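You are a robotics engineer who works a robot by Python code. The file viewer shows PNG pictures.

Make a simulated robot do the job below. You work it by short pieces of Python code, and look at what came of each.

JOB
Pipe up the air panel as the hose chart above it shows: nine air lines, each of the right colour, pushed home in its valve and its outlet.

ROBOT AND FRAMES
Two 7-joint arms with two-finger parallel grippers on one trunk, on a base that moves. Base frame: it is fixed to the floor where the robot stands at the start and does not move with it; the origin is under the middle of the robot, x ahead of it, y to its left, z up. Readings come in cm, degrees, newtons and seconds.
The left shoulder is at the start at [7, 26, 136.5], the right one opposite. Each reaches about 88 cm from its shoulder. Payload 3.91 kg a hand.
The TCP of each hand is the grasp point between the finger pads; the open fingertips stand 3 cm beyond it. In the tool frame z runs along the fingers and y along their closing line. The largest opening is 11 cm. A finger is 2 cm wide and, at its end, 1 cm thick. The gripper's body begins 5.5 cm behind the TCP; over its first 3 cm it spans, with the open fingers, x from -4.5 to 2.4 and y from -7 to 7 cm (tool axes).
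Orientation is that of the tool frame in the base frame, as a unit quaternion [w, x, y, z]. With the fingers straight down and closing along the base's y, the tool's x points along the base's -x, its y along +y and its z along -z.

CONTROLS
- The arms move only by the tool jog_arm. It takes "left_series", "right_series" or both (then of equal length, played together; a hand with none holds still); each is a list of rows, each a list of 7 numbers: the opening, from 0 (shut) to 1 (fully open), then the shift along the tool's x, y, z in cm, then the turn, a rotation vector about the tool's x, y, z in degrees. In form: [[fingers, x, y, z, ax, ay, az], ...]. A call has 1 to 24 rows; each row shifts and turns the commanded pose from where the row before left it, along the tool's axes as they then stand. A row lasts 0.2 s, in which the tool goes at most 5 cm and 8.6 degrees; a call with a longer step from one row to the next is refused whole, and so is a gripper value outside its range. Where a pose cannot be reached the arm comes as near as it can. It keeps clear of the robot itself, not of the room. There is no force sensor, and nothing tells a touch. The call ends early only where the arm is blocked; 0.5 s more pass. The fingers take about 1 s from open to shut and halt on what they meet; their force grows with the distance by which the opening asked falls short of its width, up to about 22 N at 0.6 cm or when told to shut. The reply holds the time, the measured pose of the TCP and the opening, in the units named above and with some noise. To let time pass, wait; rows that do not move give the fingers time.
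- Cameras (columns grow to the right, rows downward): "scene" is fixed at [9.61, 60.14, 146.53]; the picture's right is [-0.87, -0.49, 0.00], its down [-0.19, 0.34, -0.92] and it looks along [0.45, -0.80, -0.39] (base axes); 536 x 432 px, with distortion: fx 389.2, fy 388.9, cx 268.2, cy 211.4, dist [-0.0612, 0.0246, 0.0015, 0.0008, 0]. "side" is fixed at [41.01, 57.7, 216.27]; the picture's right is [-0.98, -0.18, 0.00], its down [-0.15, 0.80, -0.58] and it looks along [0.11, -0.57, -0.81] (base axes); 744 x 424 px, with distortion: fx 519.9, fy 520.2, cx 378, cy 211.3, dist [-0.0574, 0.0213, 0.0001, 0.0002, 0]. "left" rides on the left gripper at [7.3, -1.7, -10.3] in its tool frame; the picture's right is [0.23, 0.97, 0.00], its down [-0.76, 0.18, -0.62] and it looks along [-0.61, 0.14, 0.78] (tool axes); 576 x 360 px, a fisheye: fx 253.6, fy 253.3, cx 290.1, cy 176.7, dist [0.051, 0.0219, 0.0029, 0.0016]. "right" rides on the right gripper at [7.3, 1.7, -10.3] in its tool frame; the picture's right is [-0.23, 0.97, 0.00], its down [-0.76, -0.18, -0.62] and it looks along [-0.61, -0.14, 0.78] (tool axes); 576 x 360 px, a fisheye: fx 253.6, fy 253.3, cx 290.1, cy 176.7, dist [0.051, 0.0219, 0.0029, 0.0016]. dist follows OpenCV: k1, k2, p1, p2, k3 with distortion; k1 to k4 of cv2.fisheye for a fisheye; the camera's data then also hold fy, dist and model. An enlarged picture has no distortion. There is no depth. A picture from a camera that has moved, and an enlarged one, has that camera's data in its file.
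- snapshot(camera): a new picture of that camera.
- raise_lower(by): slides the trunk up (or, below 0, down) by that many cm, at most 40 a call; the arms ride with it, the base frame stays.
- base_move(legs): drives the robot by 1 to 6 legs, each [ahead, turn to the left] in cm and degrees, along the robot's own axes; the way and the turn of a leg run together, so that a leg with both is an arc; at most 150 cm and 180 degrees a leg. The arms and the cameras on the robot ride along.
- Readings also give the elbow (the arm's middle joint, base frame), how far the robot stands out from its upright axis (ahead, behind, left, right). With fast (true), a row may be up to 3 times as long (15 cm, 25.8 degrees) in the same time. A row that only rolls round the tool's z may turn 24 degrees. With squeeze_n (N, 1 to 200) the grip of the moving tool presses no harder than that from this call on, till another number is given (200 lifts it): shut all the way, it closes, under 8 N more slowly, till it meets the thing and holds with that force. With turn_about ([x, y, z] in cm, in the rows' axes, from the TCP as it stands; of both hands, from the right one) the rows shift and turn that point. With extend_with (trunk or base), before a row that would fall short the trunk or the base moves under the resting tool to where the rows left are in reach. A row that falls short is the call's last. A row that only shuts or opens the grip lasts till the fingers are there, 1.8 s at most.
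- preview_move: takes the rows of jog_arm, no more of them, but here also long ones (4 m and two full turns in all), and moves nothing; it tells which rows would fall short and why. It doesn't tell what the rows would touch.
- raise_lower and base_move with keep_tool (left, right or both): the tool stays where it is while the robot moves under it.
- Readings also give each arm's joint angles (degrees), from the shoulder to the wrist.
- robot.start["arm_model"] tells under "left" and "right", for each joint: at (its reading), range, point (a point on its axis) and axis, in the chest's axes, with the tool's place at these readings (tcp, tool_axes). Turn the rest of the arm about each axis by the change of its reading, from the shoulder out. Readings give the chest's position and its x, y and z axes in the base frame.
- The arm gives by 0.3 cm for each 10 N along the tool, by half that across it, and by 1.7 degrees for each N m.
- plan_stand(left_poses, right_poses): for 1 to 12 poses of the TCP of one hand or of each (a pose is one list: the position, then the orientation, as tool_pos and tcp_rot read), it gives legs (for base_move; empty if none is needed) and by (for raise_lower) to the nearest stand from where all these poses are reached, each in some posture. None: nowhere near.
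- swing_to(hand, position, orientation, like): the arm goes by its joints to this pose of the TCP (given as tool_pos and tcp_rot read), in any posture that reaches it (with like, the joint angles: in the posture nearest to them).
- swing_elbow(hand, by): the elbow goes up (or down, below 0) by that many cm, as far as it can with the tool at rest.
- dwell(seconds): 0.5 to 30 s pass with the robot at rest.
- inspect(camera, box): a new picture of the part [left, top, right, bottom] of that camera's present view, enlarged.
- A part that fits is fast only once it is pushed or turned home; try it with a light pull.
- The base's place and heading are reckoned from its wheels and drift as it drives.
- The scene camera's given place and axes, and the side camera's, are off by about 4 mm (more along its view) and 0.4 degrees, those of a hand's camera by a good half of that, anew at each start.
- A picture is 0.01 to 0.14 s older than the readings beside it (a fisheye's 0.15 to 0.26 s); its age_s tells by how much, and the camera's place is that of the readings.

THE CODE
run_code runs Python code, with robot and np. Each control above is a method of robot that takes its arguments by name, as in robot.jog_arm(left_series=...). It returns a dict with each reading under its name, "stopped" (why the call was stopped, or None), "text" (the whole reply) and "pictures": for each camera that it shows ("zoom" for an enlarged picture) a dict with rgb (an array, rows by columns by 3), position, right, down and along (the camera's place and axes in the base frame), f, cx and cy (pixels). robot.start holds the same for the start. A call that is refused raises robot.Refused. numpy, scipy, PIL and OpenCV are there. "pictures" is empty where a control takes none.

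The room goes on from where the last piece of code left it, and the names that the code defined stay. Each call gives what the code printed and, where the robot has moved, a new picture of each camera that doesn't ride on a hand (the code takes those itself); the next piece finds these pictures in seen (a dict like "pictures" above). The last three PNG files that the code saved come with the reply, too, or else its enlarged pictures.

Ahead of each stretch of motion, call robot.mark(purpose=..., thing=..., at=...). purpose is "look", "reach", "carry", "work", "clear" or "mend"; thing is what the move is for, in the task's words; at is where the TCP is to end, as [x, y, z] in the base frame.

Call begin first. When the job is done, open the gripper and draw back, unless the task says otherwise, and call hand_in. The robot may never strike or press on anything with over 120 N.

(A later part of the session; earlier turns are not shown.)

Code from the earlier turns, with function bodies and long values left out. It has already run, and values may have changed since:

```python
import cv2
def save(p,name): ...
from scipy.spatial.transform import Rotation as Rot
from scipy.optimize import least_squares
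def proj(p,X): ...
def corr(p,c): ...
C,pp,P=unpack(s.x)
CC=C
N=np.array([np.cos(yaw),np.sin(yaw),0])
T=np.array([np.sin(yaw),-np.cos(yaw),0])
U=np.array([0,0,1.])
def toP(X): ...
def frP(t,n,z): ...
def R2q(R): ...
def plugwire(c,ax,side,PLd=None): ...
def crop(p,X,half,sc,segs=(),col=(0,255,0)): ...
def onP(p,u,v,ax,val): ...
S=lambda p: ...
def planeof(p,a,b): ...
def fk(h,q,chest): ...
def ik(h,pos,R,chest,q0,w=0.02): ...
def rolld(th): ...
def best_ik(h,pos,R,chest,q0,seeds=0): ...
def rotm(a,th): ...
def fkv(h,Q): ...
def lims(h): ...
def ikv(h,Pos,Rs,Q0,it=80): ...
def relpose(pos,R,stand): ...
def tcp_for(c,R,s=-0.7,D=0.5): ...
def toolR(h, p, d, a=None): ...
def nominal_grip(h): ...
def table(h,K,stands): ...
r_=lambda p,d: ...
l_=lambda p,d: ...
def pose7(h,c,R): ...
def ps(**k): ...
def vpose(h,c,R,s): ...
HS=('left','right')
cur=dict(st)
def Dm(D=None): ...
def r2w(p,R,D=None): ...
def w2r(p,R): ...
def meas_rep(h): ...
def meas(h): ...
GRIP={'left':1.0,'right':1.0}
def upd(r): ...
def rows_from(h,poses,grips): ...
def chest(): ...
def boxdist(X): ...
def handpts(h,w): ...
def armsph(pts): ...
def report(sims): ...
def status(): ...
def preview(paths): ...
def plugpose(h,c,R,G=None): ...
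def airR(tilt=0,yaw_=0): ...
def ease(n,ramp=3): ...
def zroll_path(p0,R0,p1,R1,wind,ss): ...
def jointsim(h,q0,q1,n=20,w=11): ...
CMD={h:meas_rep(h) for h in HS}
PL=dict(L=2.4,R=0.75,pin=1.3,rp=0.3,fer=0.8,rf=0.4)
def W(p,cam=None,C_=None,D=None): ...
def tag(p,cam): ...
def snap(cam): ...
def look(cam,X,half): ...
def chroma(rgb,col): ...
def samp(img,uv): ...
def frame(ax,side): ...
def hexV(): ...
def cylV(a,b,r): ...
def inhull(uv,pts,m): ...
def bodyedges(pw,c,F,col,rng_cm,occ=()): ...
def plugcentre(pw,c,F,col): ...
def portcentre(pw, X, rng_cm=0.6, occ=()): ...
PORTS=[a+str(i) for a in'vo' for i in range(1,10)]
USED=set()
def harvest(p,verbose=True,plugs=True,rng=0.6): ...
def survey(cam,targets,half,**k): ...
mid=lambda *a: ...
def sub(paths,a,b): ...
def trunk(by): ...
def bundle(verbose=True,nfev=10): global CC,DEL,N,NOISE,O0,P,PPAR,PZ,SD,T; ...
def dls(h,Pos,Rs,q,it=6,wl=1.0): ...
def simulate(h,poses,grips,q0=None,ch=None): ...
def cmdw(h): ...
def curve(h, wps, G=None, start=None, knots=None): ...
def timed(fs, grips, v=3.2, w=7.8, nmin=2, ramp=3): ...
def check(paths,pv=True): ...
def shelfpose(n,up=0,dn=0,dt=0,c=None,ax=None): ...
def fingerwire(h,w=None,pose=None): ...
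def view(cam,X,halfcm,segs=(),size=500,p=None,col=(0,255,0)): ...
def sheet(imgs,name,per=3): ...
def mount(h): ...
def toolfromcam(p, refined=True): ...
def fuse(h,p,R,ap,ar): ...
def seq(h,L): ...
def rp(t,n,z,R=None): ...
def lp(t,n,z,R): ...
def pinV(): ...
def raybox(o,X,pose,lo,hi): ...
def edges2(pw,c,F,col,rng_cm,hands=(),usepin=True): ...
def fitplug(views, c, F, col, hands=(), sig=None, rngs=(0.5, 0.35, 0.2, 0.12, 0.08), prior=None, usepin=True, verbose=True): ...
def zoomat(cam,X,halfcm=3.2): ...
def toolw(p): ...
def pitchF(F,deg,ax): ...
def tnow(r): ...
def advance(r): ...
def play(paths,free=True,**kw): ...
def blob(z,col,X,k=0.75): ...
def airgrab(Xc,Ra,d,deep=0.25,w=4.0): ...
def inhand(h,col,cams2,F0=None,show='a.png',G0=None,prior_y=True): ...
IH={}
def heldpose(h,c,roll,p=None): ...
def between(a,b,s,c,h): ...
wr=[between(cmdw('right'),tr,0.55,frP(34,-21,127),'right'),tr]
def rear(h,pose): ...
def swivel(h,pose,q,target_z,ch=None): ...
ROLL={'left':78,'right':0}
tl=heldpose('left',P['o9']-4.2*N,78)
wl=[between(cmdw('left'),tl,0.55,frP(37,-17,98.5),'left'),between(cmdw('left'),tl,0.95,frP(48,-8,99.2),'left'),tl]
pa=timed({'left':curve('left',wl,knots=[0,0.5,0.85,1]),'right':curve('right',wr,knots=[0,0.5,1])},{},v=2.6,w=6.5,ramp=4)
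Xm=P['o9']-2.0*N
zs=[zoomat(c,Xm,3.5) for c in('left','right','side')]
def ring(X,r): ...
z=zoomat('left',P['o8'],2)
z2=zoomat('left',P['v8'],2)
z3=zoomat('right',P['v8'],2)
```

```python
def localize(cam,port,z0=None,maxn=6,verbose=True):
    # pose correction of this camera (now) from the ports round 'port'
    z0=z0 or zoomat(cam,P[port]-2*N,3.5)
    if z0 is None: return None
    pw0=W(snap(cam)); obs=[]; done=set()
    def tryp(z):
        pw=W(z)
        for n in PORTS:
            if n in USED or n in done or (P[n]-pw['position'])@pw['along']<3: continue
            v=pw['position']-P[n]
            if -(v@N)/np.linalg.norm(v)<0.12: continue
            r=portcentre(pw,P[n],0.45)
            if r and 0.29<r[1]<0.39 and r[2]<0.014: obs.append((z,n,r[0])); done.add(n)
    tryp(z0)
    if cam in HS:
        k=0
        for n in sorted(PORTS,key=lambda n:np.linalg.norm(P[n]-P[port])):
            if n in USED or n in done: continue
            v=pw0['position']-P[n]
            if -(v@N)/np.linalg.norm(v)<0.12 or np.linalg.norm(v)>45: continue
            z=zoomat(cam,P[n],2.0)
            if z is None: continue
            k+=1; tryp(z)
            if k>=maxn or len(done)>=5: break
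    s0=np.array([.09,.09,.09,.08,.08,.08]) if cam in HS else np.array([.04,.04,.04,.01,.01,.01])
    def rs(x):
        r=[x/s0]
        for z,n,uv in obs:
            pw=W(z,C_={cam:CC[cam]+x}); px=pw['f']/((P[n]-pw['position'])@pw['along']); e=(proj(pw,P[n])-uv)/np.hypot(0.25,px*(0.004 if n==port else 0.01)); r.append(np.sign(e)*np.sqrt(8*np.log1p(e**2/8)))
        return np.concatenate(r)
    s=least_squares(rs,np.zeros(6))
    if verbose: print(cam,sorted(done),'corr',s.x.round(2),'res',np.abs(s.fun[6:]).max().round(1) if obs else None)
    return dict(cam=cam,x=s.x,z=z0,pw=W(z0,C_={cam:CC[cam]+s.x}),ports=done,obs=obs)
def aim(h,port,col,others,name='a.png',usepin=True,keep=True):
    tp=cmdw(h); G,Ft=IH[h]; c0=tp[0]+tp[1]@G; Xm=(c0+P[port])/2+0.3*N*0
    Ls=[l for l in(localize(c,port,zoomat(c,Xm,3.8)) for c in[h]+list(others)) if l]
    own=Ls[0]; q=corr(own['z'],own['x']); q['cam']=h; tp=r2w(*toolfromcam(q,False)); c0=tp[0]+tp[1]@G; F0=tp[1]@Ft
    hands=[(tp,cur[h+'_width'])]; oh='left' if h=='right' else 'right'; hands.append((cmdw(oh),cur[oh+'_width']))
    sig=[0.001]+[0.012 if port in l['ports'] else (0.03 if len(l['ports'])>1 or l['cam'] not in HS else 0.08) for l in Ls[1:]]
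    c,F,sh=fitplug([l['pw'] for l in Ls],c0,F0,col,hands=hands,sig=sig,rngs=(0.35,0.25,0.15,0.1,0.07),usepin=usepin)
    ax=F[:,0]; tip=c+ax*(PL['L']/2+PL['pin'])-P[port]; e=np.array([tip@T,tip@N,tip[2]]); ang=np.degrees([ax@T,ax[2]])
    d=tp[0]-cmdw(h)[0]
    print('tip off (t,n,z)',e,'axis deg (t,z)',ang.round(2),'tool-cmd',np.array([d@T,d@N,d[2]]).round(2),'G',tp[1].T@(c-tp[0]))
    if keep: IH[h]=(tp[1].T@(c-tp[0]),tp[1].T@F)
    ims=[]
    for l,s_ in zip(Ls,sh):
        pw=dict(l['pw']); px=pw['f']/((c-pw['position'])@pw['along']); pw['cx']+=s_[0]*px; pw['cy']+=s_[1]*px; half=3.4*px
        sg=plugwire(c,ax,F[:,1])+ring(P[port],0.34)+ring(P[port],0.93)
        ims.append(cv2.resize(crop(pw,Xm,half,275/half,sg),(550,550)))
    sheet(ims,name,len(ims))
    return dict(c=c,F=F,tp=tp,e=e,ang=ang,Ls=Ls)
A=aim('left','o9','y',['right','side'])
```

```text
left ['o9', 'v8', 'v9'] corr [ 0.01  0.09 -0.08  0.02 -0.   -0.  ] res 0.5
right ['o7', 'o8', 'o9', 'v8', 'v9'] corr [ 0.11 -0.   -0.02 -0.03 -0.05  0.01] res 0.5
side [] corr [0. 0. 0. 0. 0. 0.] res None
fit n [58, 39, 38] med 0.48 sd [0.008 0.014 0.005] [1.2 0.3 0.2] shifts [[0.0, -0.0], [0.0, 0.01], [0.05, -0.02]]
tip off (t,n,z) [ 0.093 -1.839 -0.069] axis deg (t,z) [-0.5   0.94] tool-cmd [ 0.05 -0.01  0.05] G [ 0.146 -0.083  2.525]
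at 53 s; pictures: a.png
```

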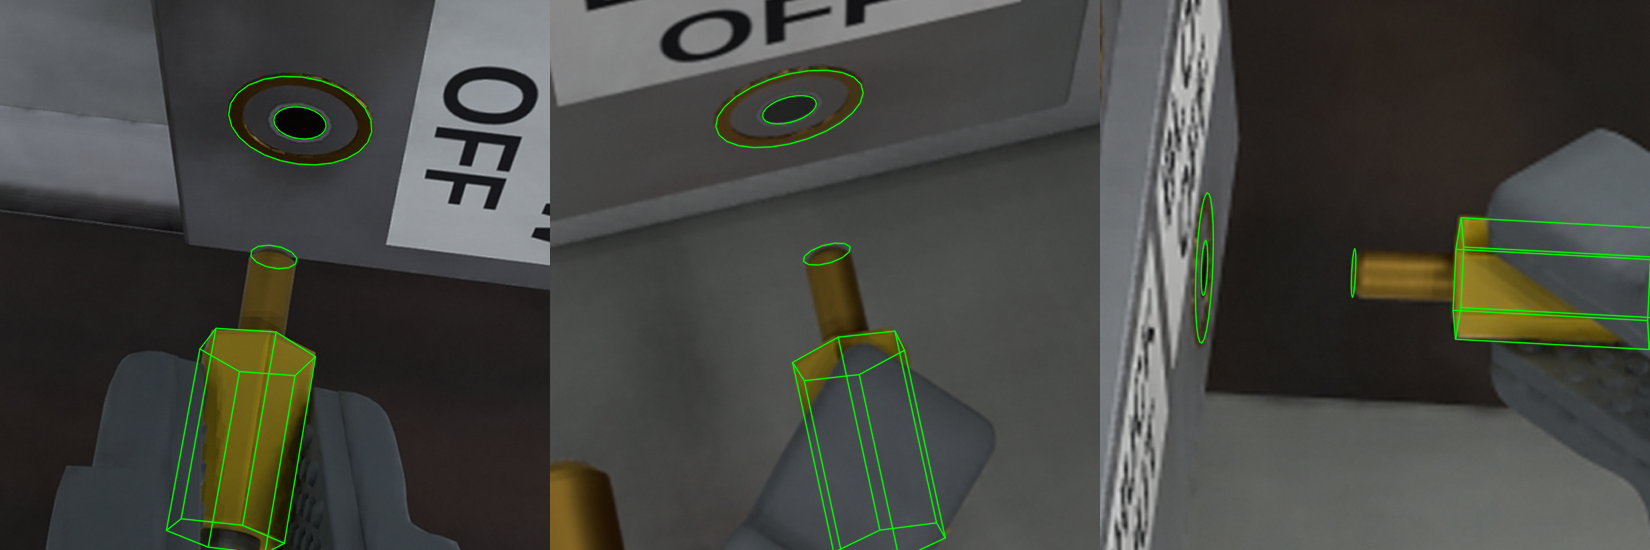

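```python
TIP=PL['L']/2+PL['pin']
def tippose(h,port,n,R0=None,dt=0,dz=0):
    G,Ft=IH[h]; R=cmdw(h)[1] if R0 is None else R0; a=R@Ft[:,0]; ax=np.cross(a,N); s=np.linalg.norm(ax)
    if s>1e-9: R=Rot.from_rotvec(ax/s*np.arcsin(s)).as_matrix()@R
    return P[port]+(n-TIP)*N+dt*T+dz*U-R@G,R
def adopt(h,A): CMD[h]=w2r(*A['tp'])
adopt('left',A)
robot.mark(purpose='work',thing='push the yellow plug into outlet BLOW OFF',at=[float(x) for x in w2r(*tippose('left','o9',1.3))[0]])
pa=timed({'left':curve('left',[tippose('left','o9',-0.3)])},{},v=0.7,nmin=3)
play(pa,free=False); status()
A=aim('left','o9','y',['right','side'])
```

```text
left tcpP [47.975 -4.851 99.5  ] w 1.2 off [-0.068 -0.101 -0.031] [-0.21 -0.44 -0.09] q [  78.   -3. -113.   75.   18.  -65.   -5.] el [ 52.   4. 113.]
right tcpP [ 46.008 -14.561 120.35 ] w 1.39 off [0.092 0.049 0.008] [-0.07  0.15 -0.11] q [120.  30. -95. 108. -71.  -6. -38.] el [ 23. -53. 139.]
t 54.4 chest [4.09, -0.74, 122.21] [4.04, -0.97, -21.0]
left ['o8', 'o9', 'v8', 'v9'] corr [ 0.02 -0.   -0.05  0.03 -0.01  0.03] res 0.4
right ['o7', 'o8', 'o9', 'v8', 'v9'] corr [ 0.14  0.   -0.05 -0.   -0.05 -0.  ] res 0.6
side [] corr [0. 0. 0. 0. 0. 0.] res None
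fit n [39, 31, 39] med 0.36 sd [0.008 0.018 0.013] [1.3 0.4 0.4] shifts [[0.0, -0.0], [0.03, 0.03], [0.05, 0.04]]
tip off (t,n,z) [ 0.003 -0.312  0.052] axis deg (t,z) [-0.55 -0.53] tool-cmd [-0.02 -0.03  0.02] G [ 0.126 -0.041  2.566]
at 54 s; pictures: scene, side, a.png
```

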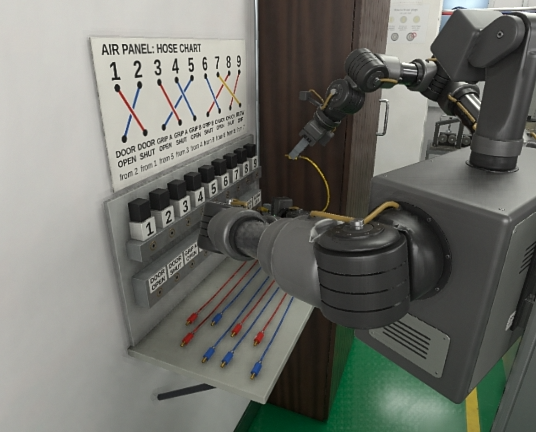

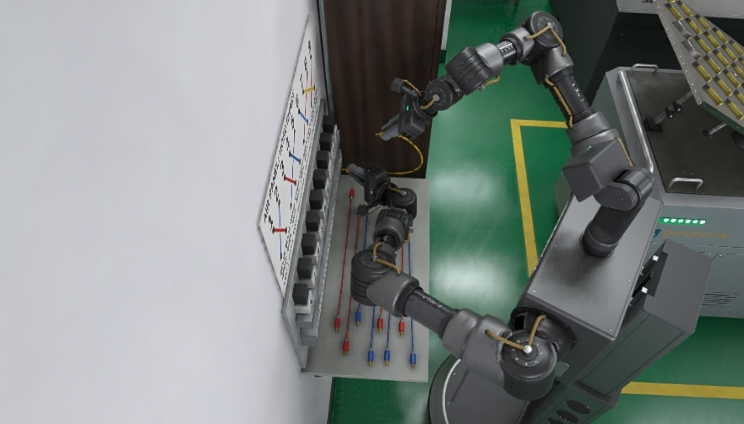

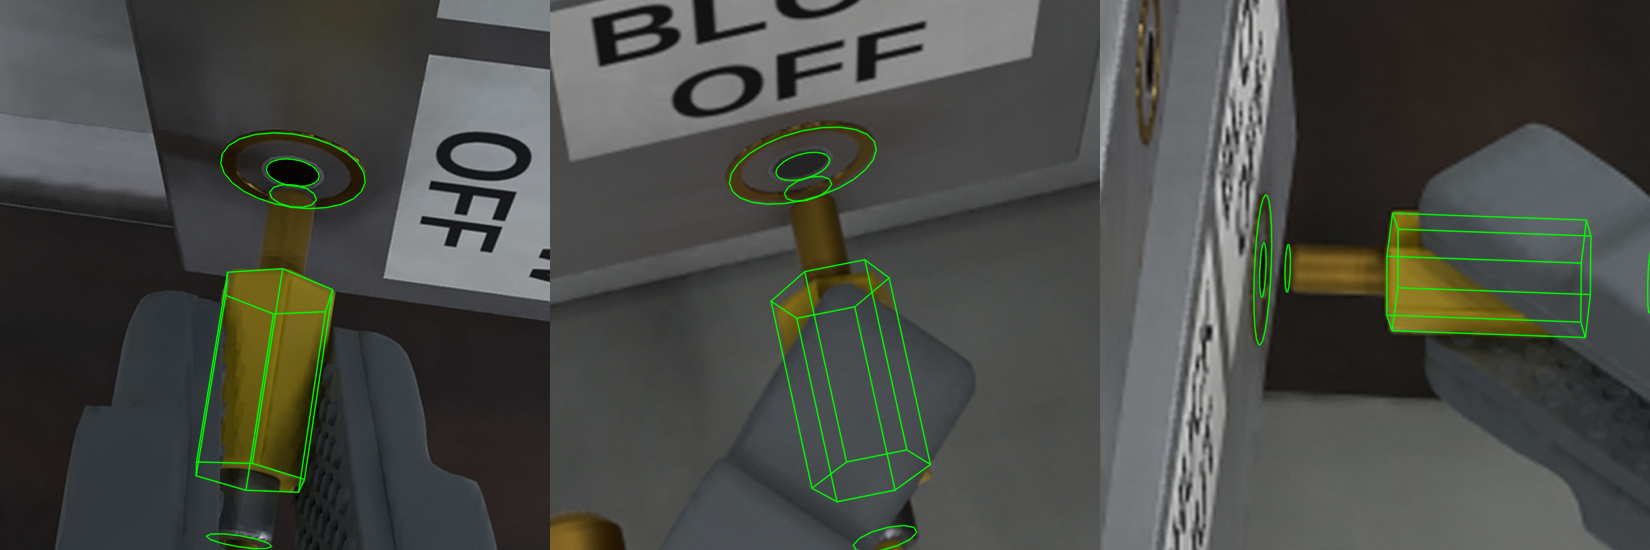

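```python
def shift(h,L,g=None):
    p,R=cmdw(h); return {h:([(p+a*T+b*N+c*U,R) for a,b,c in L],[GRIP[h] if g is None else g]*len(L))}
play(shift('left',[(0.01,0.15,-0.03),(0.01,0.4,-0.03),(0.01,0.7,-0.03),(0.01,1.0,-0.03),(0.01,1.3,-0.03),(0.01,1.55,-0.03),(0.01,1.75,-0.03)]),free=False); status()
USED.add('o9')
def seat(h,port,cams_,name='a.png'):
    Xm=P[port]-0.8*N; sheet([view(c,Xm,2.6,size=550) for c in cams_],name,len(cams_))
    l=localize(h,port); q=corr(l['z'],l['x']); q['cam']=h; tp=r2w(*toolfromcam(q,False)); d=tp[0]-cmdw(h)[0]
    G,Ft=IH[h]; c=tp[0]+tp[1]@G; print('tool-cmd',np.array([d@T,d@N,d[2]]).round(2),'rot',np.degrees(Rot.from_matrix(tp[1]@cmdw(h)[1].T).as_rotvec()).round(2),'plug centre by hand',(toP(c)-toP(P[port])).round(2))
    return tp
seat('left','o9',['left','right','side']);
```

```text
left tcpP [47.978 -3.702 99.4  ] w 1.2 off [-0.072 -0.703 -0.101] [ 0.07 -0.09 -0.24] q [  77.   -2. -111.   73.   16.  -62.   -5.] el [ 52.   4. 113.]
right tcpP [ 45.899 -14.709 120.54 ] w 1.39 off [-0.017 -0.099  0.198] [-0.07  0.04 -0.11] q [120.  30. -95. 108. -71.  -6. -38.] el [ 23. -53. 139.]
t 56.0 chest [3.91, -0.69, 122.26] [4.03, -0.97, -21.0]
left ['o8', 'v8', 'v9'] corr [ 0.04 -0.01 -0.12 -0.   -0.01  0.03] res 0.3
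tool-cmd [-0.   -0.65  0.03] rot [-0.01 -0.19 -0.1 ] plug centre by hand [ 0.06 -1.68  0.03]
at 56 s; pictures: scene, side, a.png
```

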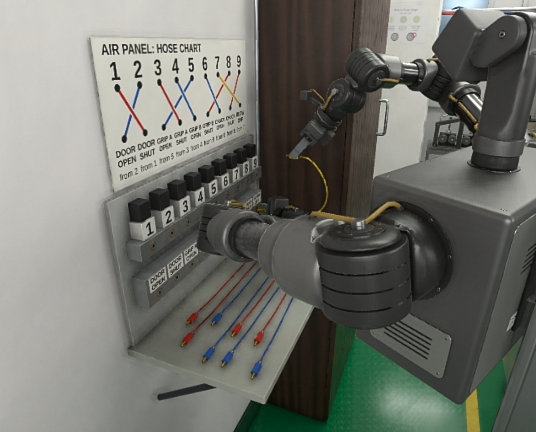

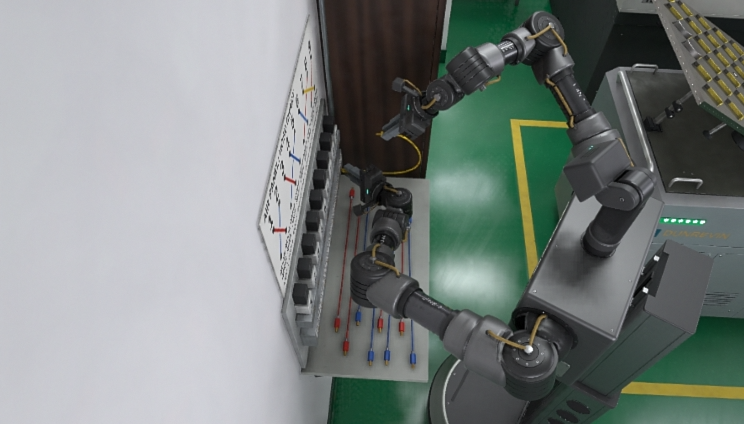

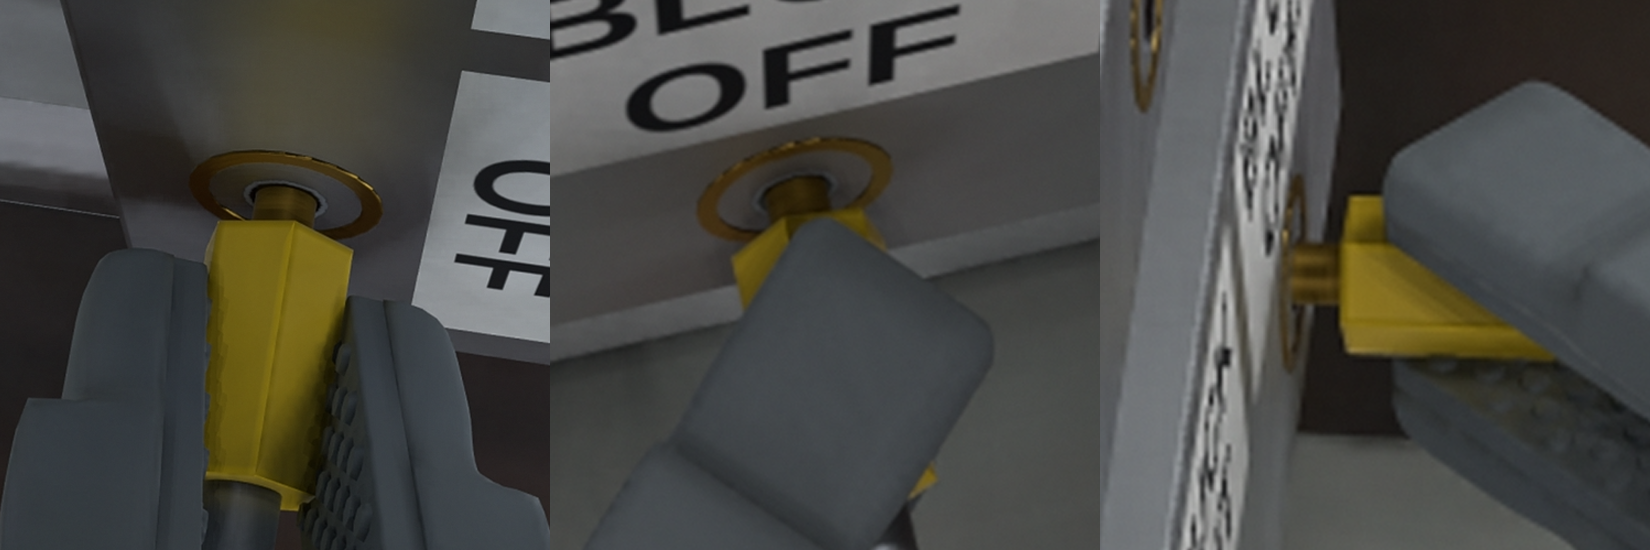

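```python
dv=rolld(78); a_,c_=dv@T,dv[2]
play(shift('left',[(0.12*a_,0.0,0.12*c_),(0.22*a_,0.0,0.22*c_),(0.22*a_,0.0,0.22*c_)]),free=False); status()
seat('left','o9',['left','right','side']);
```

```text
left tcpP [48.113 -3.588 99.49 ] w 1.2 off [-0.152 -0.589  0.034] [ 0.11  0.   -0.12] q [  77.   -2. -111.   73.   16.  -62.   -5.] el [ 52.   4. 113.]
right tcpP [ 45.898 -14.799 120.43 ] w 1.39 off [-0.017 -0.19   0.088] [-0.11  0.04 -0.  ] q [120.  30. -95. 108. -71.  -6. -38.] el [ 23. -53. 139.]
t 56.9 chest [3.85, -0.63, 122.17] [4.03, -0.97, -21.0]
left ['o8', 'v8', 'v9'] corr [ 0.02 -0.05 -0.06  0.06  0.01  0.01] res 1.0
tool-cmd [-0.22 -0.6   0.08] rot [ 0.09 -0.09 -0.06] plug centre by hand [ 0.06 -1.63  0.03]
at 57 s; pictures: scene, side, a.png
```

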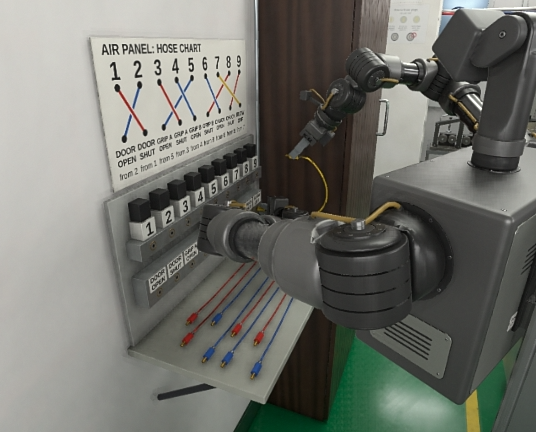

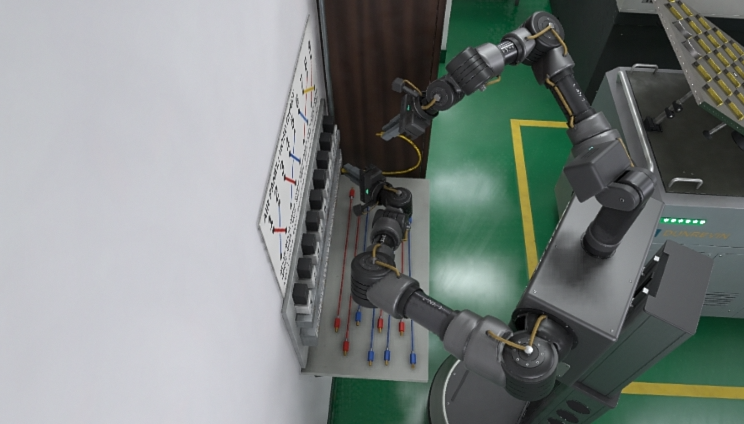

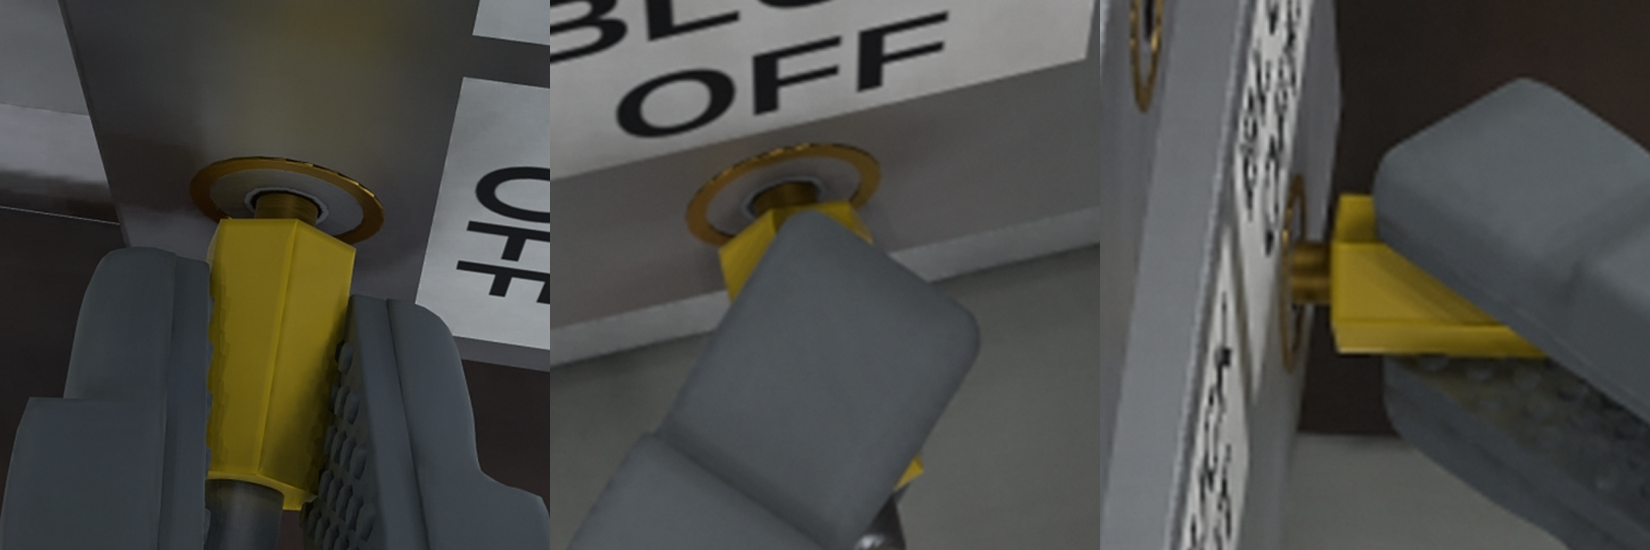

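```python
play(shift('left',[(0.01,0.15,0),(0.02,0.3,0),(0.03,0.45,0),(0.03,0.45,0)]),free=False); status()
seat('left','o9',['left','right','side']);
```

```text
left tcpP [48.115 -3.175 99.37 ] w 1.2 off [-0.181 -0.626 -0.086] [ 0.03 -0.01 -0.31] q [  77.   -2. -111.   72.   16.  -61.   -5.] el [ 52.   4. 113.]
right tcpP [ 45.924 -14.833 120.44 ] w 1.39 off [ 0.009 -0.223  0.098] [-0.11  0.04 -0.  ] q [120.  30. -95. 108. -71.  -6. -38.] el [ 23. -53. 139.]
t 57.8 chest [3.83, -0.64, 122.16] [4.04, -0.97, -21.0]
left ['o8', 'v8', 'v9'] corr [ 0.06  0.01 -0.01  0.02  0.03 -0.04] res 0.4
tool-cmd [-0.25 -0.58  0.07] rot [ 0.1  -0.12 -0.24] plug centre by hand [ 0.06 -1.17  0.03]
at 58 s; pictures: scene, side, a.png
```

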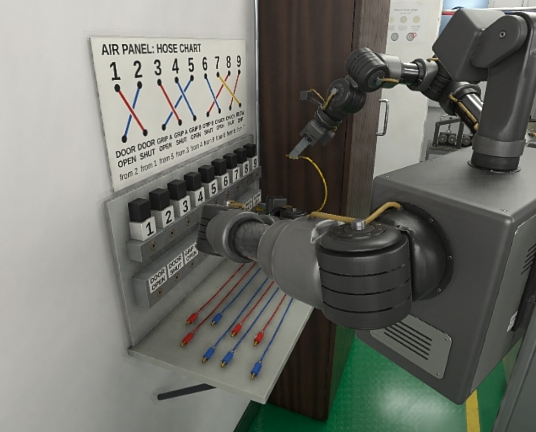

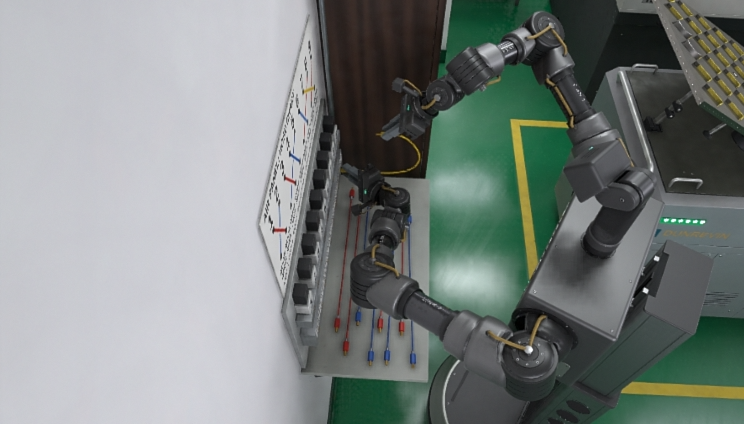

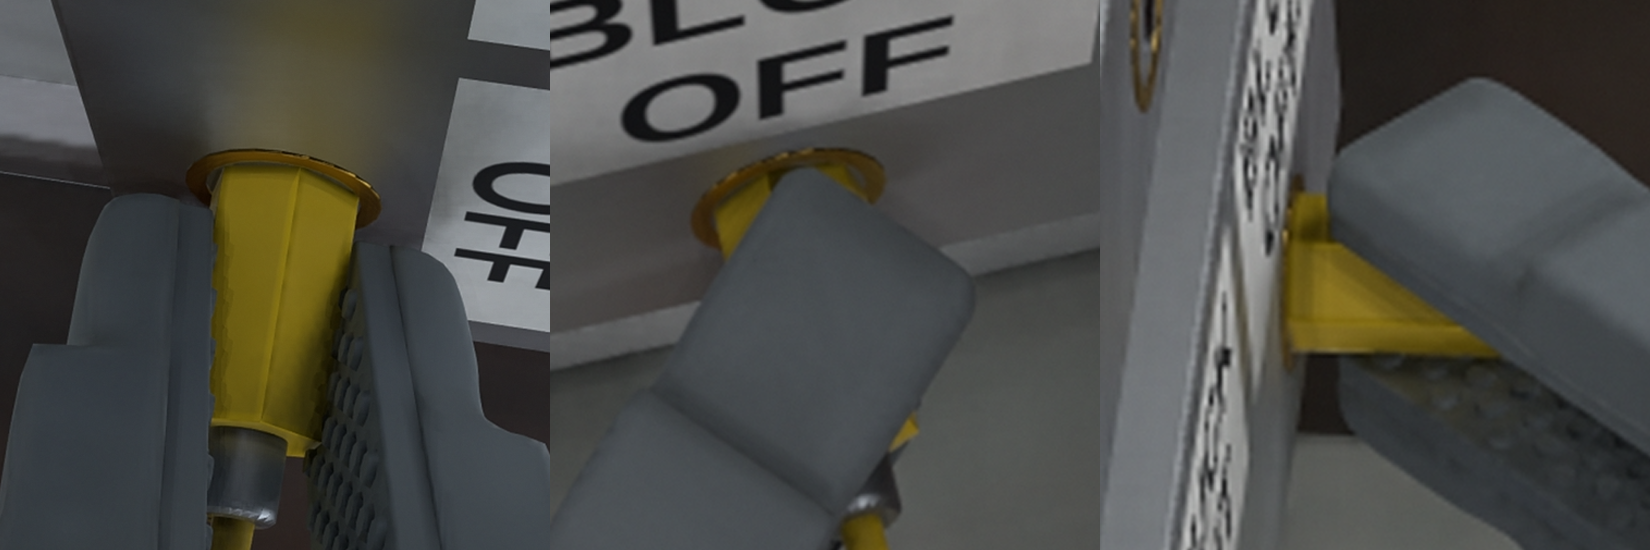

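```python
play(shift('left',[(0.03,0.1,0),(0.06,0.2,0),(0.06,0.2,0)]),free=False)
tp=seat('left','o9',['left','right','side'],'a.png')
d=tp[0]-cmdw('left')[0]; e=np.array([d@T,d@N,d[2]]); back=e*np.array([1,1,0.7])+np.array([-0.05,-0.15,0])
play(shift('left',[back*0.4,back*0.8,back,back]),free=False); status()
tp=seat('left','o9',['left','right','side'],'b.png')
```

```text
left ['o8', 'v8', 'v9'] corr [ 0.07  0.01 -0.    0.02  0.01 -0.04] res 0.4
tool-cmd [-0.3  -0.78  0.07] rot [ 0.12 -0.12 -0.25] plug centre by hand [ 0.07 -1.16  0.03]
left tcpP [48.115 -3.175 99.35 ] w 1.2 off [ 0.107  0.1   -0.157] [-0.04 -0.23 -0.33] q [  77.   -2. -111.   73.   17.  -62.   -5.] el [ 53.   4. 113.]
right tcpP [ 46.141 -14.467 120.41 ] w 1.39 off [0.224 0.144 0.068] [-0.12  0.26 -0.01] q [120.  30. -95. 108. -71.  -6. -38.] el [ 23. -54. 139.]
t 59.4 chest [4.1, -0.78, 122.03] [4.06, -0.98, -21.0]
left ['o8', 'v8', 'v9'] corr [-0.01 -0.06  0.05  0.03 -0.04  0.01] res 0.4
tool-cmd [0.05 0.14 0.  ] rot [ 0.01 -0.28 -0.21] plug centre by hand [ 0.07 -1.17  0.02]
at 59 s; pictures: scene, side, a.png, b.png
```

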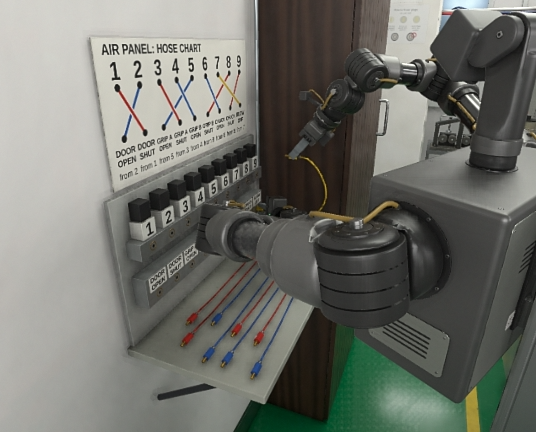

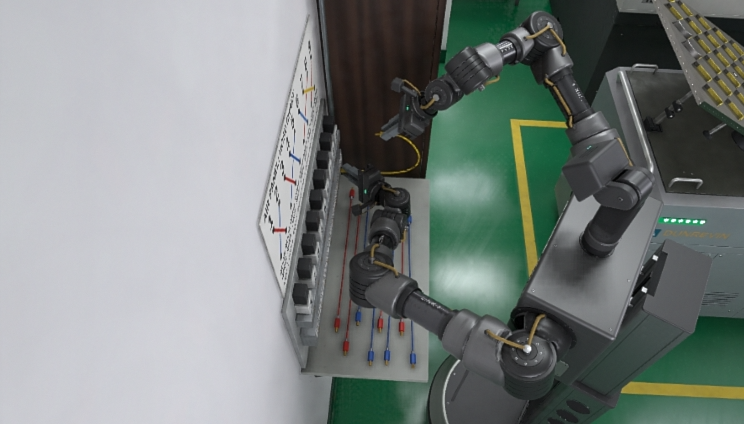

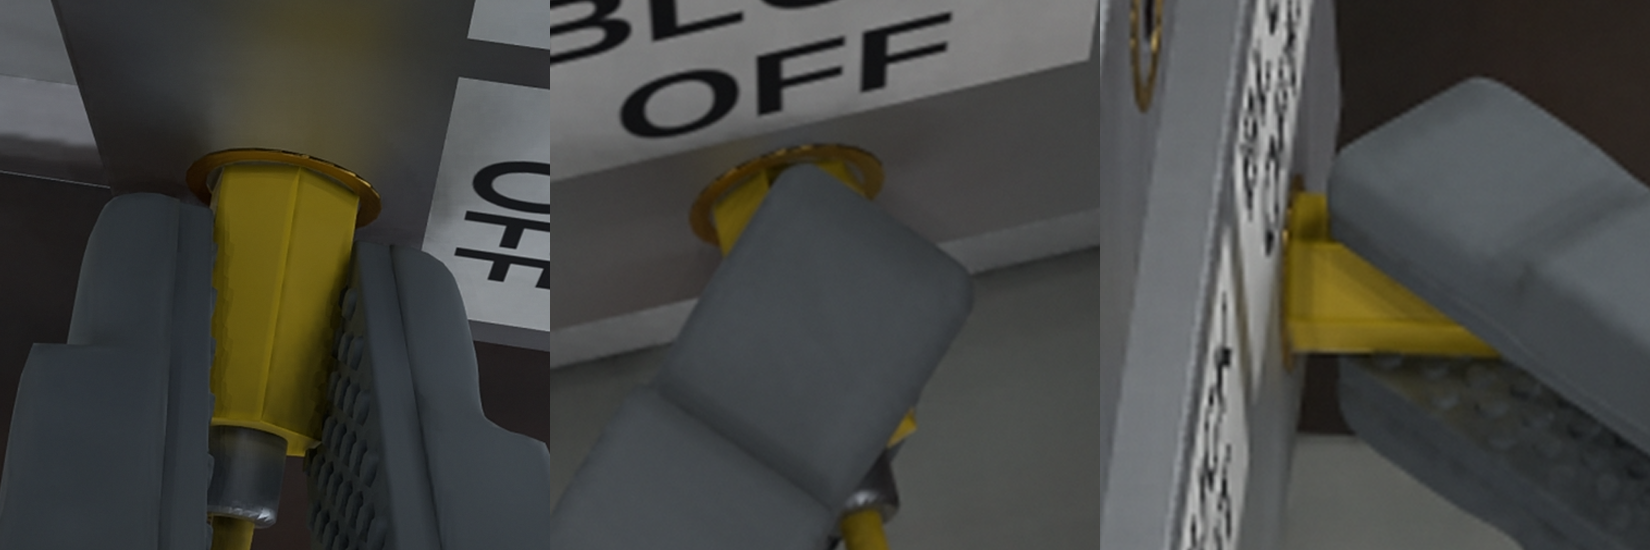

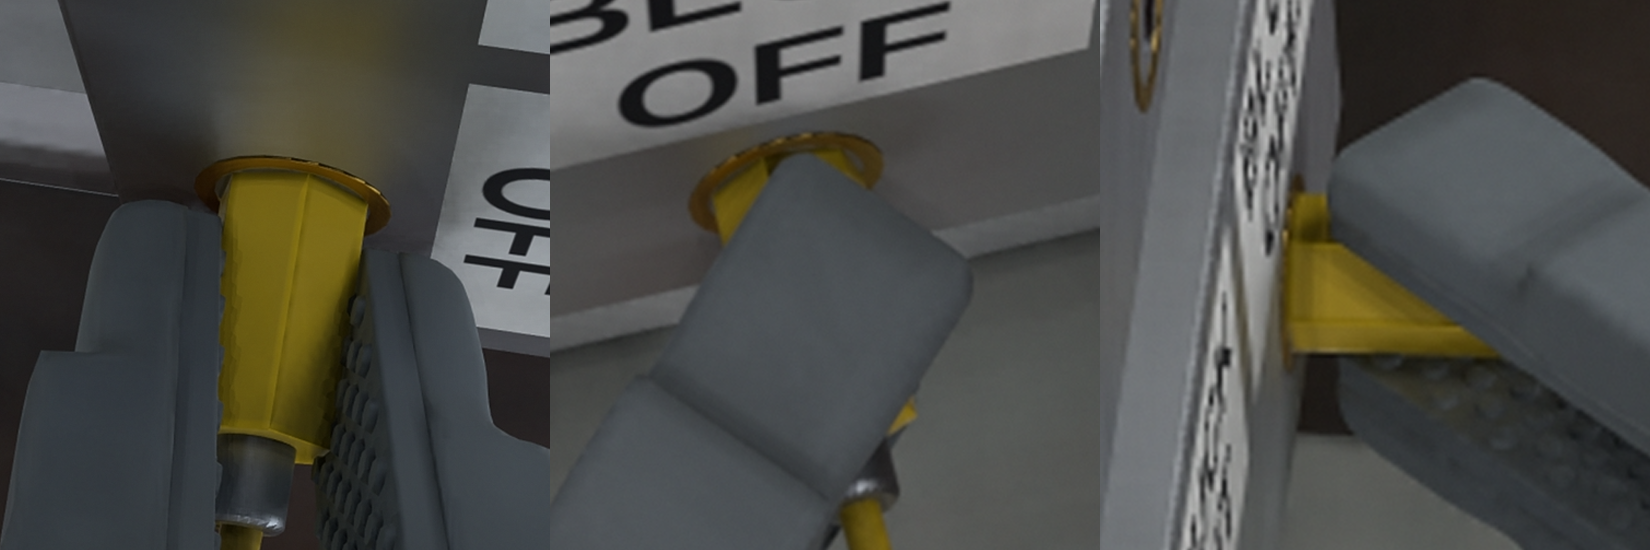

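```python
def chain(*pas):
    out={}
    for pa in pas:
        n=len(next(iter(pa.values()))[0])
        for h in HS:
            if h not in pa and not any(h in q for q in pas): continue
            o=out.setdefault(h,([],[]))
            if h in pa: o[0].extend(pa[h][0]); o[1].extend(pa[h][1])
            else: o[0].extend([o[0][-1] if o[0] else cmdw(h)]*n); o[1].extend([o[1][-1] if o[1] else GRIP[h]]*n)
    return out
def moved(pose,v): return pose[0]+v,pose[1]
def release_and_go(port_o,port_v,rollv=0,lw=None,rmid=None):
    l0=cmdw('left'); dv=rolld(ROLL['left']); tv=toP(P[port_v])[0]; to=toP(P[port_o])[0]
    opn={'left':([l0,l0],[2.0/11,3.0/11])}
    lw=lw or heldpose('left',frP(min(tv,to)-9,-10,99.5),ROLL['left'])
    fl=curve('left',[moved(l0,-2.5*dv-0.8*N),lw],knots=[0,0.25,1]); tr=heldpose('right',P[port_v]-4.2*N,rollv)
    f0=curve('right',[rmid or moved(tr,-2.5*N+1.5*U),tr]); fr=lambda s:f0(np.clip((s-0.3)/0.7,0,1)**1.15)
    return chain(opn,timed({'left':fl,'right':fr},{'left':3.0/11},v=2.4,w=6,nmin=10)),tr
pa,tr=release_and_go('o9','v7')
ok=check(pa)
```

```text
rows 20
left err 4.34 margin 0 q_end [ 103.    0. -145.  125.   -2. -100.   49.] el [ 54.   6. 128.] {'Hlowrail': (0.35, 1), 'Hwall': (3.85, 1), 'Auprail': (3.47, 10), 'Avalves': (2.61, 12), 'Awall': (5.71, 12)}
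right err 0.00 margin 13 q_end [110.  14. -98.  96. -62. -14. -35.] el [ 32. -46. 134.] {'Huprail': (3.09, 19), 'Hvalves': (3.69, 19)}
arm-arm 7.9 at 13
preview: every row is in reach
at 59 s; pictures: scene, side
```

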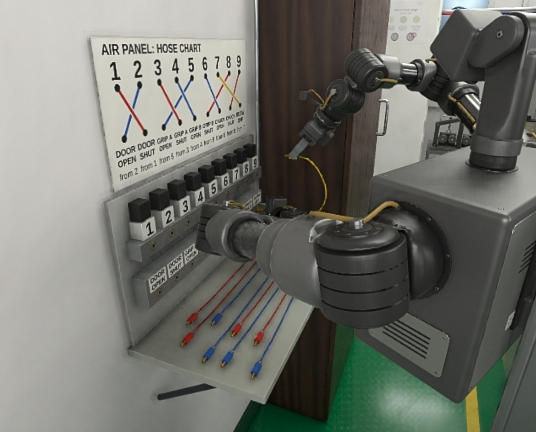

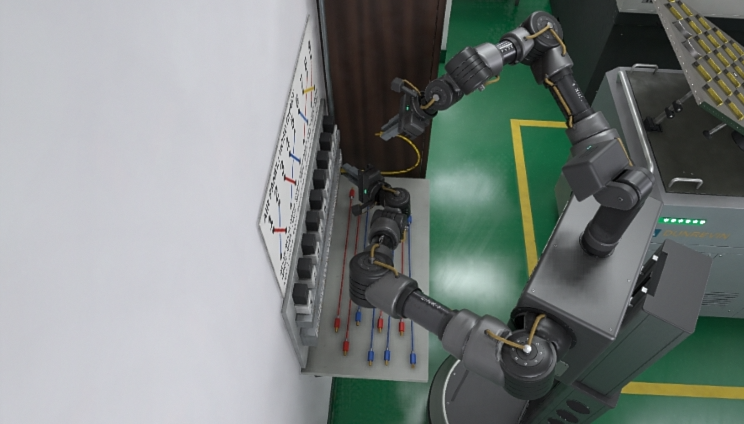

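```python
def leftR(rot,yw=0,tilt=0):
    # rot: 0 = pin to the panel, 90 = pin down; yw: yaw about vertical
    p=np.cos(np.radians(rot))*N-np.sin(np.radians(rot))*U
    return Rot.from_rotvec(U*np.radians(yw)).as_matrix()@Rot.from_rotvec(N*np.radians(tilt)).as_matrix()@toolR('left',p,T)
def sees(h,pose,X):
    m,M=mount(h); R=pose[1]; q=dict(snap(h)); q['position']=pose[0]+R@m; q['right'],q['down'],q['along']=M@R.T
    uv=proj(q,X); hid=any(raybox(q['position'],np.array([X]),pose,lo,hi)[0] for lo,hi in(([-1.2,1.4,-6],[1.2,3,3.0]),([-1.2,-3,-6],[1.2,-1.4,3.0]),([-2.5,-5.7,-12],[2.5,5.7,-5.4])))
    return uv.round(),bool(hid),round(float(np.linalg.norm(X-q['position'])))
for rot,yw,tl_,c in((30,0,0,(28,-11,100)),(45,-10,0,(28,-11,100)),(45,0,-15,(28,-11,100)),(20,-20,0,(28,-11,100)),(60,0,-20,(26,-11,100))):
    lw=lp(*c,leftR(rot,yw,tl_)); pa,tr=release_and_go('o9','v7',lw=lw); s=simulate('left',*pa['left']); print(rot,yw,tl_,sees('left',lw,P['v7']-1.5*N),min(o['q'][5] for o in s).round()); report({'left':s,'right':simulate('right',*pa['right'])})
```

```text
30 0 0 (array([402., 161.]), False, 29) -86.0
left err 0.00 margin 15 q_end [  91.   19. -128.  129.   29.  -86.   22.] el [ 58.  17. 121.] {'Hlowrail': (0.35, 1), 'Hwall': (3.85, 1), 'Alowrail': (4.13, 15), 'Auprail': (0.17, 16), 'Avalves': (0.1, 20), 'Awall': (2.3, 20)}
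right err 0.00 margin 13 q_end [110.  14. -98.  96. -62. -14. -35.] el [ 32. -46. 135.] {'Huprail': (3.09, 20), 'Hvalves': (3.69, 20)}
arm-arm 6.0 at 14
45 -10 0 (array([421., 185.]), False, 27) -71.0
left err 0.01 margin 0 q_end [ 57.  23. -53. 127. -80. -59.  69.] el [ 54.  21. 104.] {'Hlowrail': (0.35, 1), 'Hwall': (3.85, 1), 'Ashelf': (1.4, 16), 'Alowrail': (2.92, 12), 'Auprail': (2.2, 10), 'Avalves': (2.88, 9), 'Awall': (5.7, 10)}
right err 0.00 margin 13 q_end [110.  14. -98.  96. -62. -14. -35.] el [ 32. -46. 134.] {'Huprail': (3.09, 19), 'Hvalves': (3.69, 19)}
arm-arm 5.1 at 13
45 0 -15 (array([378., 177.]), False, 29) -70.0
left err 0.00 margin 15 q_end [  64.   31. -100.  129.   35.  -69.    4.] el [ 55.  26. 107.] {'Hlowrail': (0.35, 1), 'Hwall': (3.85, 1), 'Alowrail': (2.75, 14), 'Auprail': (1.17, 13), 'Avalves': (1.98, 12), 'Awall': (4.12, 17)}
right err 0.00 margin 13 q_end [110.  14. -98.  96. -62. -14. -35.] el [ 32. -46. 135.] {'Huprail': (3.09, 20), 'Hvalves': (3.69, 20)}
arm-arm 6.2 at 14
20 -20 0 (array([425., 109.]), False, 28) -66.0
left err 0.00 margin 16 q_end [  79.   31. -124.  128.   47.  -55.  -19.] el [ 57.  25. 114.] {'Hlowrail': (0.35, 1), 'Hwall': (3.85, 1), 'Auprail': (0.48, 14), 'Avalves': (0.47, 13), 'Awall': (2.05, 18)}
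right err 0.00 margin 13 q_end [110.  14. -98.  96. -62. -14. -35.] el [ 32. -46. 135.] {'Huprail': (3.09, 20), 'Hvalves': (3.69, 20)}
arm-arm 7.0 at 13
60 0 -20 (array([361., 192.]), True, 31) -66.0
left err 0.00 margin 13 q_end [ 51.  38. -65. 131. -26. -55.  50.] el [ 51.  31. 103.] {'Hlowrail': (0.35, 1), 'Huprail': (5.8, 11), 'Hwall': (3.85, 1), 'Alowrail': (2.61, 13), 'Auprail': (1.92, 12), 'Avalves': (2.77, 11), 'Awall': (5.41, 12)}
right err 0.00 margin 13 q_end [110.  14. -98.  96. -62. -14. -35.] el [ 32. -46. 135.] {'Huprail': (3.09, 21), 'Hvalves': (3.69, 21)}
arm-arm 6.8 at 14
at 59 s; pictures: none, as the robot has not moved
```

```python
l0=cmdw('left'); dv=rolld(78); l1=moved(l0,-2.5*dv-1.2*N)
q1=simulate('left',[l1],[0.27])[0]['q']
for ez in(104,100):
  q2=swivel('left',l1,q1,ez)
  for rot,yw,tl_,c in((20,0,0,(28,-11,100)),(45,0,-10,(28,-11,100)),(20,-15,0,(28,-11,100))):
    lw=lp(*c,leftR(rot,yw,tl_)); f=curve('left',[lw],start=l1); ps_=[f(s) for s in ease(12)]
    s=simulate('left',ps_,[0.27]*12,q0=q2); print(ez,q2.round(),rot,yw,tl_,sees('left',lw,P['v7']-1.5*N),min(o['q'][5] for o in s).round()); report({'left':s})
    f=curve('left',[lp(8,-13,96,airR(-20,-5)),lp(-10,-12,94,airR(-20))],start=lw); ps_=[f(s) for s in ease(16)]; s=simulate('left',ps_,[0.27]*16,q0=s[-1]['q']); report({'left':s})
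```

```text
104 [ 62.   1. -93.  79.  38. -58. -46.] 20 0 0 (array([397., 140.]), False, 29) -71.0
left err 1.84 margin 0 q_end [  26.    4.  -65.  127.   80.  -58. -111.] el [37. 14. 89.] {'Hlowrail': (1.72, 0), 'Hwall': (5.22, 0), 'Ashelf': (-6.09, 11), 'Alowrail': (4.42, 5), 'Auprail': (4.81, 5)}
left err 41.73 margin 0 q_end [ -16.   26.   14.  143.   23. -115.  -51.] el [20. 40. 89.] {'Hshelf': (5.3, 13), 'Ashelf': (-6.18, 0)}
104 [ 62.   1. -93.  79.  38. -58. -46.] 45 0 -10 (array([386., 183.]), False, 29) -75.0
left err 0.01 margin 15 q_end [ 19.  -5. -11. 129. -64. -75.   6.] el [33. 12. 87.] {'Hlowrail': (1.7, 0), 'Hwall': (5.2, 0), 'Ashelf': (-4.68, 10), 'Alowrail': (5.89, 4)}
left err 0.23 margin 0 q_end [-37.  62.  35. 124. -54.  23.  47.] el [ 25.  56. 107.] {'Hshelf': (5.18, 13), 'Ashelf': (-5.21, 0)}
104 [ 62.   1. -93.  79.  38. -58. -46.] 20 -15 0 (array([418., 117.]), False, 28) -63.0
left err 0.00 margin 15 q_end [ 55.  32. -93. 129.  40. -60. -38.] el [ 52.  27. 103.] {'Hlowrail': (1.72, 0), 'Hwall': (5.22, 0), 'Alowrail': (4.31, 5), 'Auprail': (5.72, 5)}
left err 0.00 margin 8 q_end [  80.  100. -115.  124.  -14.   25.   52.] el [ 30.  57. 121.] {'Hshelf': (5.29, 13), 'Awall': (3.26, 4)}
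100 [ 54.  -1. -81.  79.  41. -53. -61.] 20 0 0 (array([397., 140.]), False, 29) -63.0
left err 0.00 margin 1 q_end [  26.    4.  -65.  127.   79.  -58. -111.] el [37. 14. 89.] {'Hlowrail': (1.72, 0), 'Hwall': (5.22, 0), 'Ashelf': (-6.1, 11)}
left err 41.73 margin 0 q_end [ -16.   26.   14.  143.   23. -115.  -51.] el [20. 40. 89.] {'Hshelf': (5.3, 13), 'Ashelf': (-6.17, 0)}
100 [ 54.  -1. -81.  79.  41. -53. -61.] 45 0 -10 (array([386., 183.]), False, 29) -76.0
left err 0.03 margin 1 q_end [ 13. -22.   3. 129. -63. -76. -19.] el [25.  4. 89.] {'Hlowrail': (1.7, 0), 'Hwall': (5.2, 0), 'Ashelf': (-4.0, 9)}
left err 3.85 margin 0 q_end [-37.  62.  35. 124. -54.  23.  47.] el [ 25.  56. 107.] {'Hshelf': (5.18, 13), 'Ashelf': (-4.63, 0)}
100 [ 54.  -1. -81.  79.  41. -53. -61.] 20 -15 0 (array([418., 117.]), False, 28) -60.0
left err 0.00 margin 15 q_end [ 42.  31. -75. 129.  26. -60. -41.] el [48. 28. 97.] {'Hlowrail': (1.72, 0), 'Hwall': (5.22, 0), 'Ashelf': (2.34, 6)}
left err 0.00 margin 8 q_end [ 55.  99. -94. 124.  -7.  26.  52.] el [ 32.  57. 123.] {'Hshelf': (5.29, 13), 'Awall': (5.04, 4)}
at 59 s; pictures: none, as the robot has not moved
```

```python
robot.mark(purpose='clear',thing='yellow plug in BLOW OFF',at=[float(x) for x in w2r(*lp(28,-11,100,leftR(20,-22)))[0]])
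pa=chain({'left':([l0,l0],[2.0/11,3.0/11])},timed({'left':curve('left',[l1])},{'left':3.0/11},v=1.2,nmin=3))
play(pa); status()
r=robot.swing_elbow(hand='left',by=-8); advance(r); print(r['stopped']); status()
lw=lp(28,-11,100,leftR(20,-22)); tr=heldpose('right',P['v7']-4.3*N,0)
f0=curve('right',[moved(tr,-2.5*N+1.5*U),tr])
pa=timed({'left':curve('left',[lw]),'right':lambda s:f0(np.clip((s-0.2)/0.8,0,1))},{},v=2.4,w=6,nmin=10); check(pa); print(sees('left',lw,P['v7']-1.5*N))
save(snap('left'),'a.png')
```

```text
left tcpP [45.364 -4.452 99.91 ] w 2.99 off [-0.138  0.015 -0.082] [ 0.03 -0.15  0.13] q [  79.    1. -114.   81.   20.  -67.   -6.] el [ 53.   6. 114.]
right tcpP [ 46.018 -14.562 120.42 ] w 1.36 off [0.086 0.041 0.066] [-0.    0.13  0.03] q [120.  30. -95. 108. -71.  -6. -38.] el [ 23. -53. 139.]
t 61.8 chest [4.0, -0.76, 122.11] [4.04, -0.98, -21.0]
None
left tcpP [45.414 -4.458 99.95 ] w 2.99 off [-0.089  0.009 -0.042] [ 0.03 -0.15  0.13] q [ 65.   2. -97.  79.  36. -60. -40.] el [ 51.   7. 106.]
right tcpP [ 46.029 -14.554 120.43 ] w 1.36 off [0.098 0.049 0.076] [-0.    0.13  0.03] q [121.  30. -95. 108. -71.  -6. -38.] el [ 23. -53. 139.]
t 63.0 chest [3.96, -0.74, 122.02] [4.04, -0.98, -21.0]
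rows 13
left err 0.00 margin 17 q_end [ 59.  38. -91. 127.  18. -52. -19.] el [ 53.  30. 105.] {'Hlowrail': (1.7, 0), 'Hwall': (5.2, 0), 'Alowrail': (3.62, 5), 'Auprail': (4.4, 4), 'Awall': (5.61, 11)}
right err 0.00 margin 13 q_end [110.  15. -98.  96. -63. -14. -35.] el [ 32. -46. 134.] {'Huprail': (3.19, 12), 'Hvalves': (3.79, 12)}
arm-arm 8.8 at 6
preview: every row is in reach
(array([428., 106.]), False, 27)
at 63 s; pictures: scene, side, a.png
```

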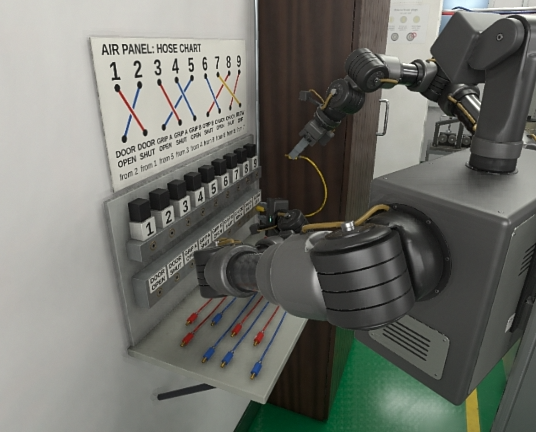

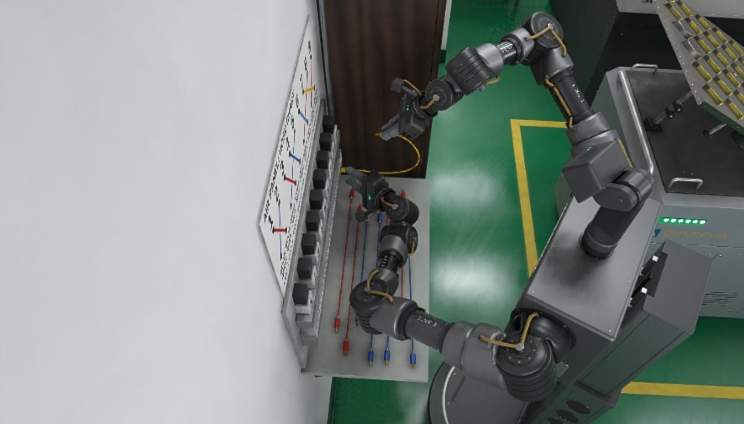

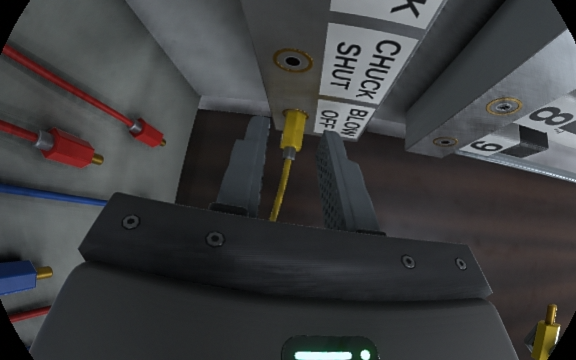

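```python
robot.mark(purpose='carry',thing='yellow air line to valve 7',at=[float(x) for x in w2r(*tr)[0]])
play(pa); status()
A=aim('right','v7','y',['left','side','scene'])
```

```text
left tcpP [ 25.883 -12.062 100.53 ] w 2.99 off [-0.04   0.092 -0.107] [ 0.02  0.08 -0.03] q [ 58.  38. -90. 128.  18. -51. -20.] el [ 53.  31. 105.]
right tcpP [ 37.404  -5.961 112.5  ] w 1.36 off [ 0.094 -0.021  0.04 ] [ 0.02 -0.05 -0.18] q [110.  15. -97.  96. -63. -15. -35.] el [ 32. -46. 134.]
t 66.0 chest [4.14, -0.65, 122.17] [4.04, -0.97, -21.0]
right ['o6', 'v5', 'v6', 'v7', 'v8'] corr [ 0.1  -0.04 -0.03 -0.07  0.03 -0.06] res 0.7
left ['o7', 'o8', 'v6', 'v7', 'v8', 'v9'] corr [ 0.09  0.04 -0.01 -0.03  0.03  0.09] res 0.4
side [] corr [0. 0. 0. 0. 0. 0.] res None
scene ['v6', 'v7', 'v8', 'v9'] corr [-0.01 -0.01  0.    0.   -0.   -0.  ] res 0.4
fit n [38, 70, 40, 40] med 0.55 sd [0.004 0.008 0.009] [1.  0.1 0.2] shifts [[-0.0, 0.0], [0.01, -0.02], [0.04, -0.02], [0.01, -0.0]]
tip off (t,n,z) [ 0.133 -1.868  0.06 ] axis deg (t,z) [ 0.48 -0.02] tool-cmd [ 0.06 -0.07  0.07] G [-0.294 -0.122  2.882]
at 66 s; pictures: scene, side
```

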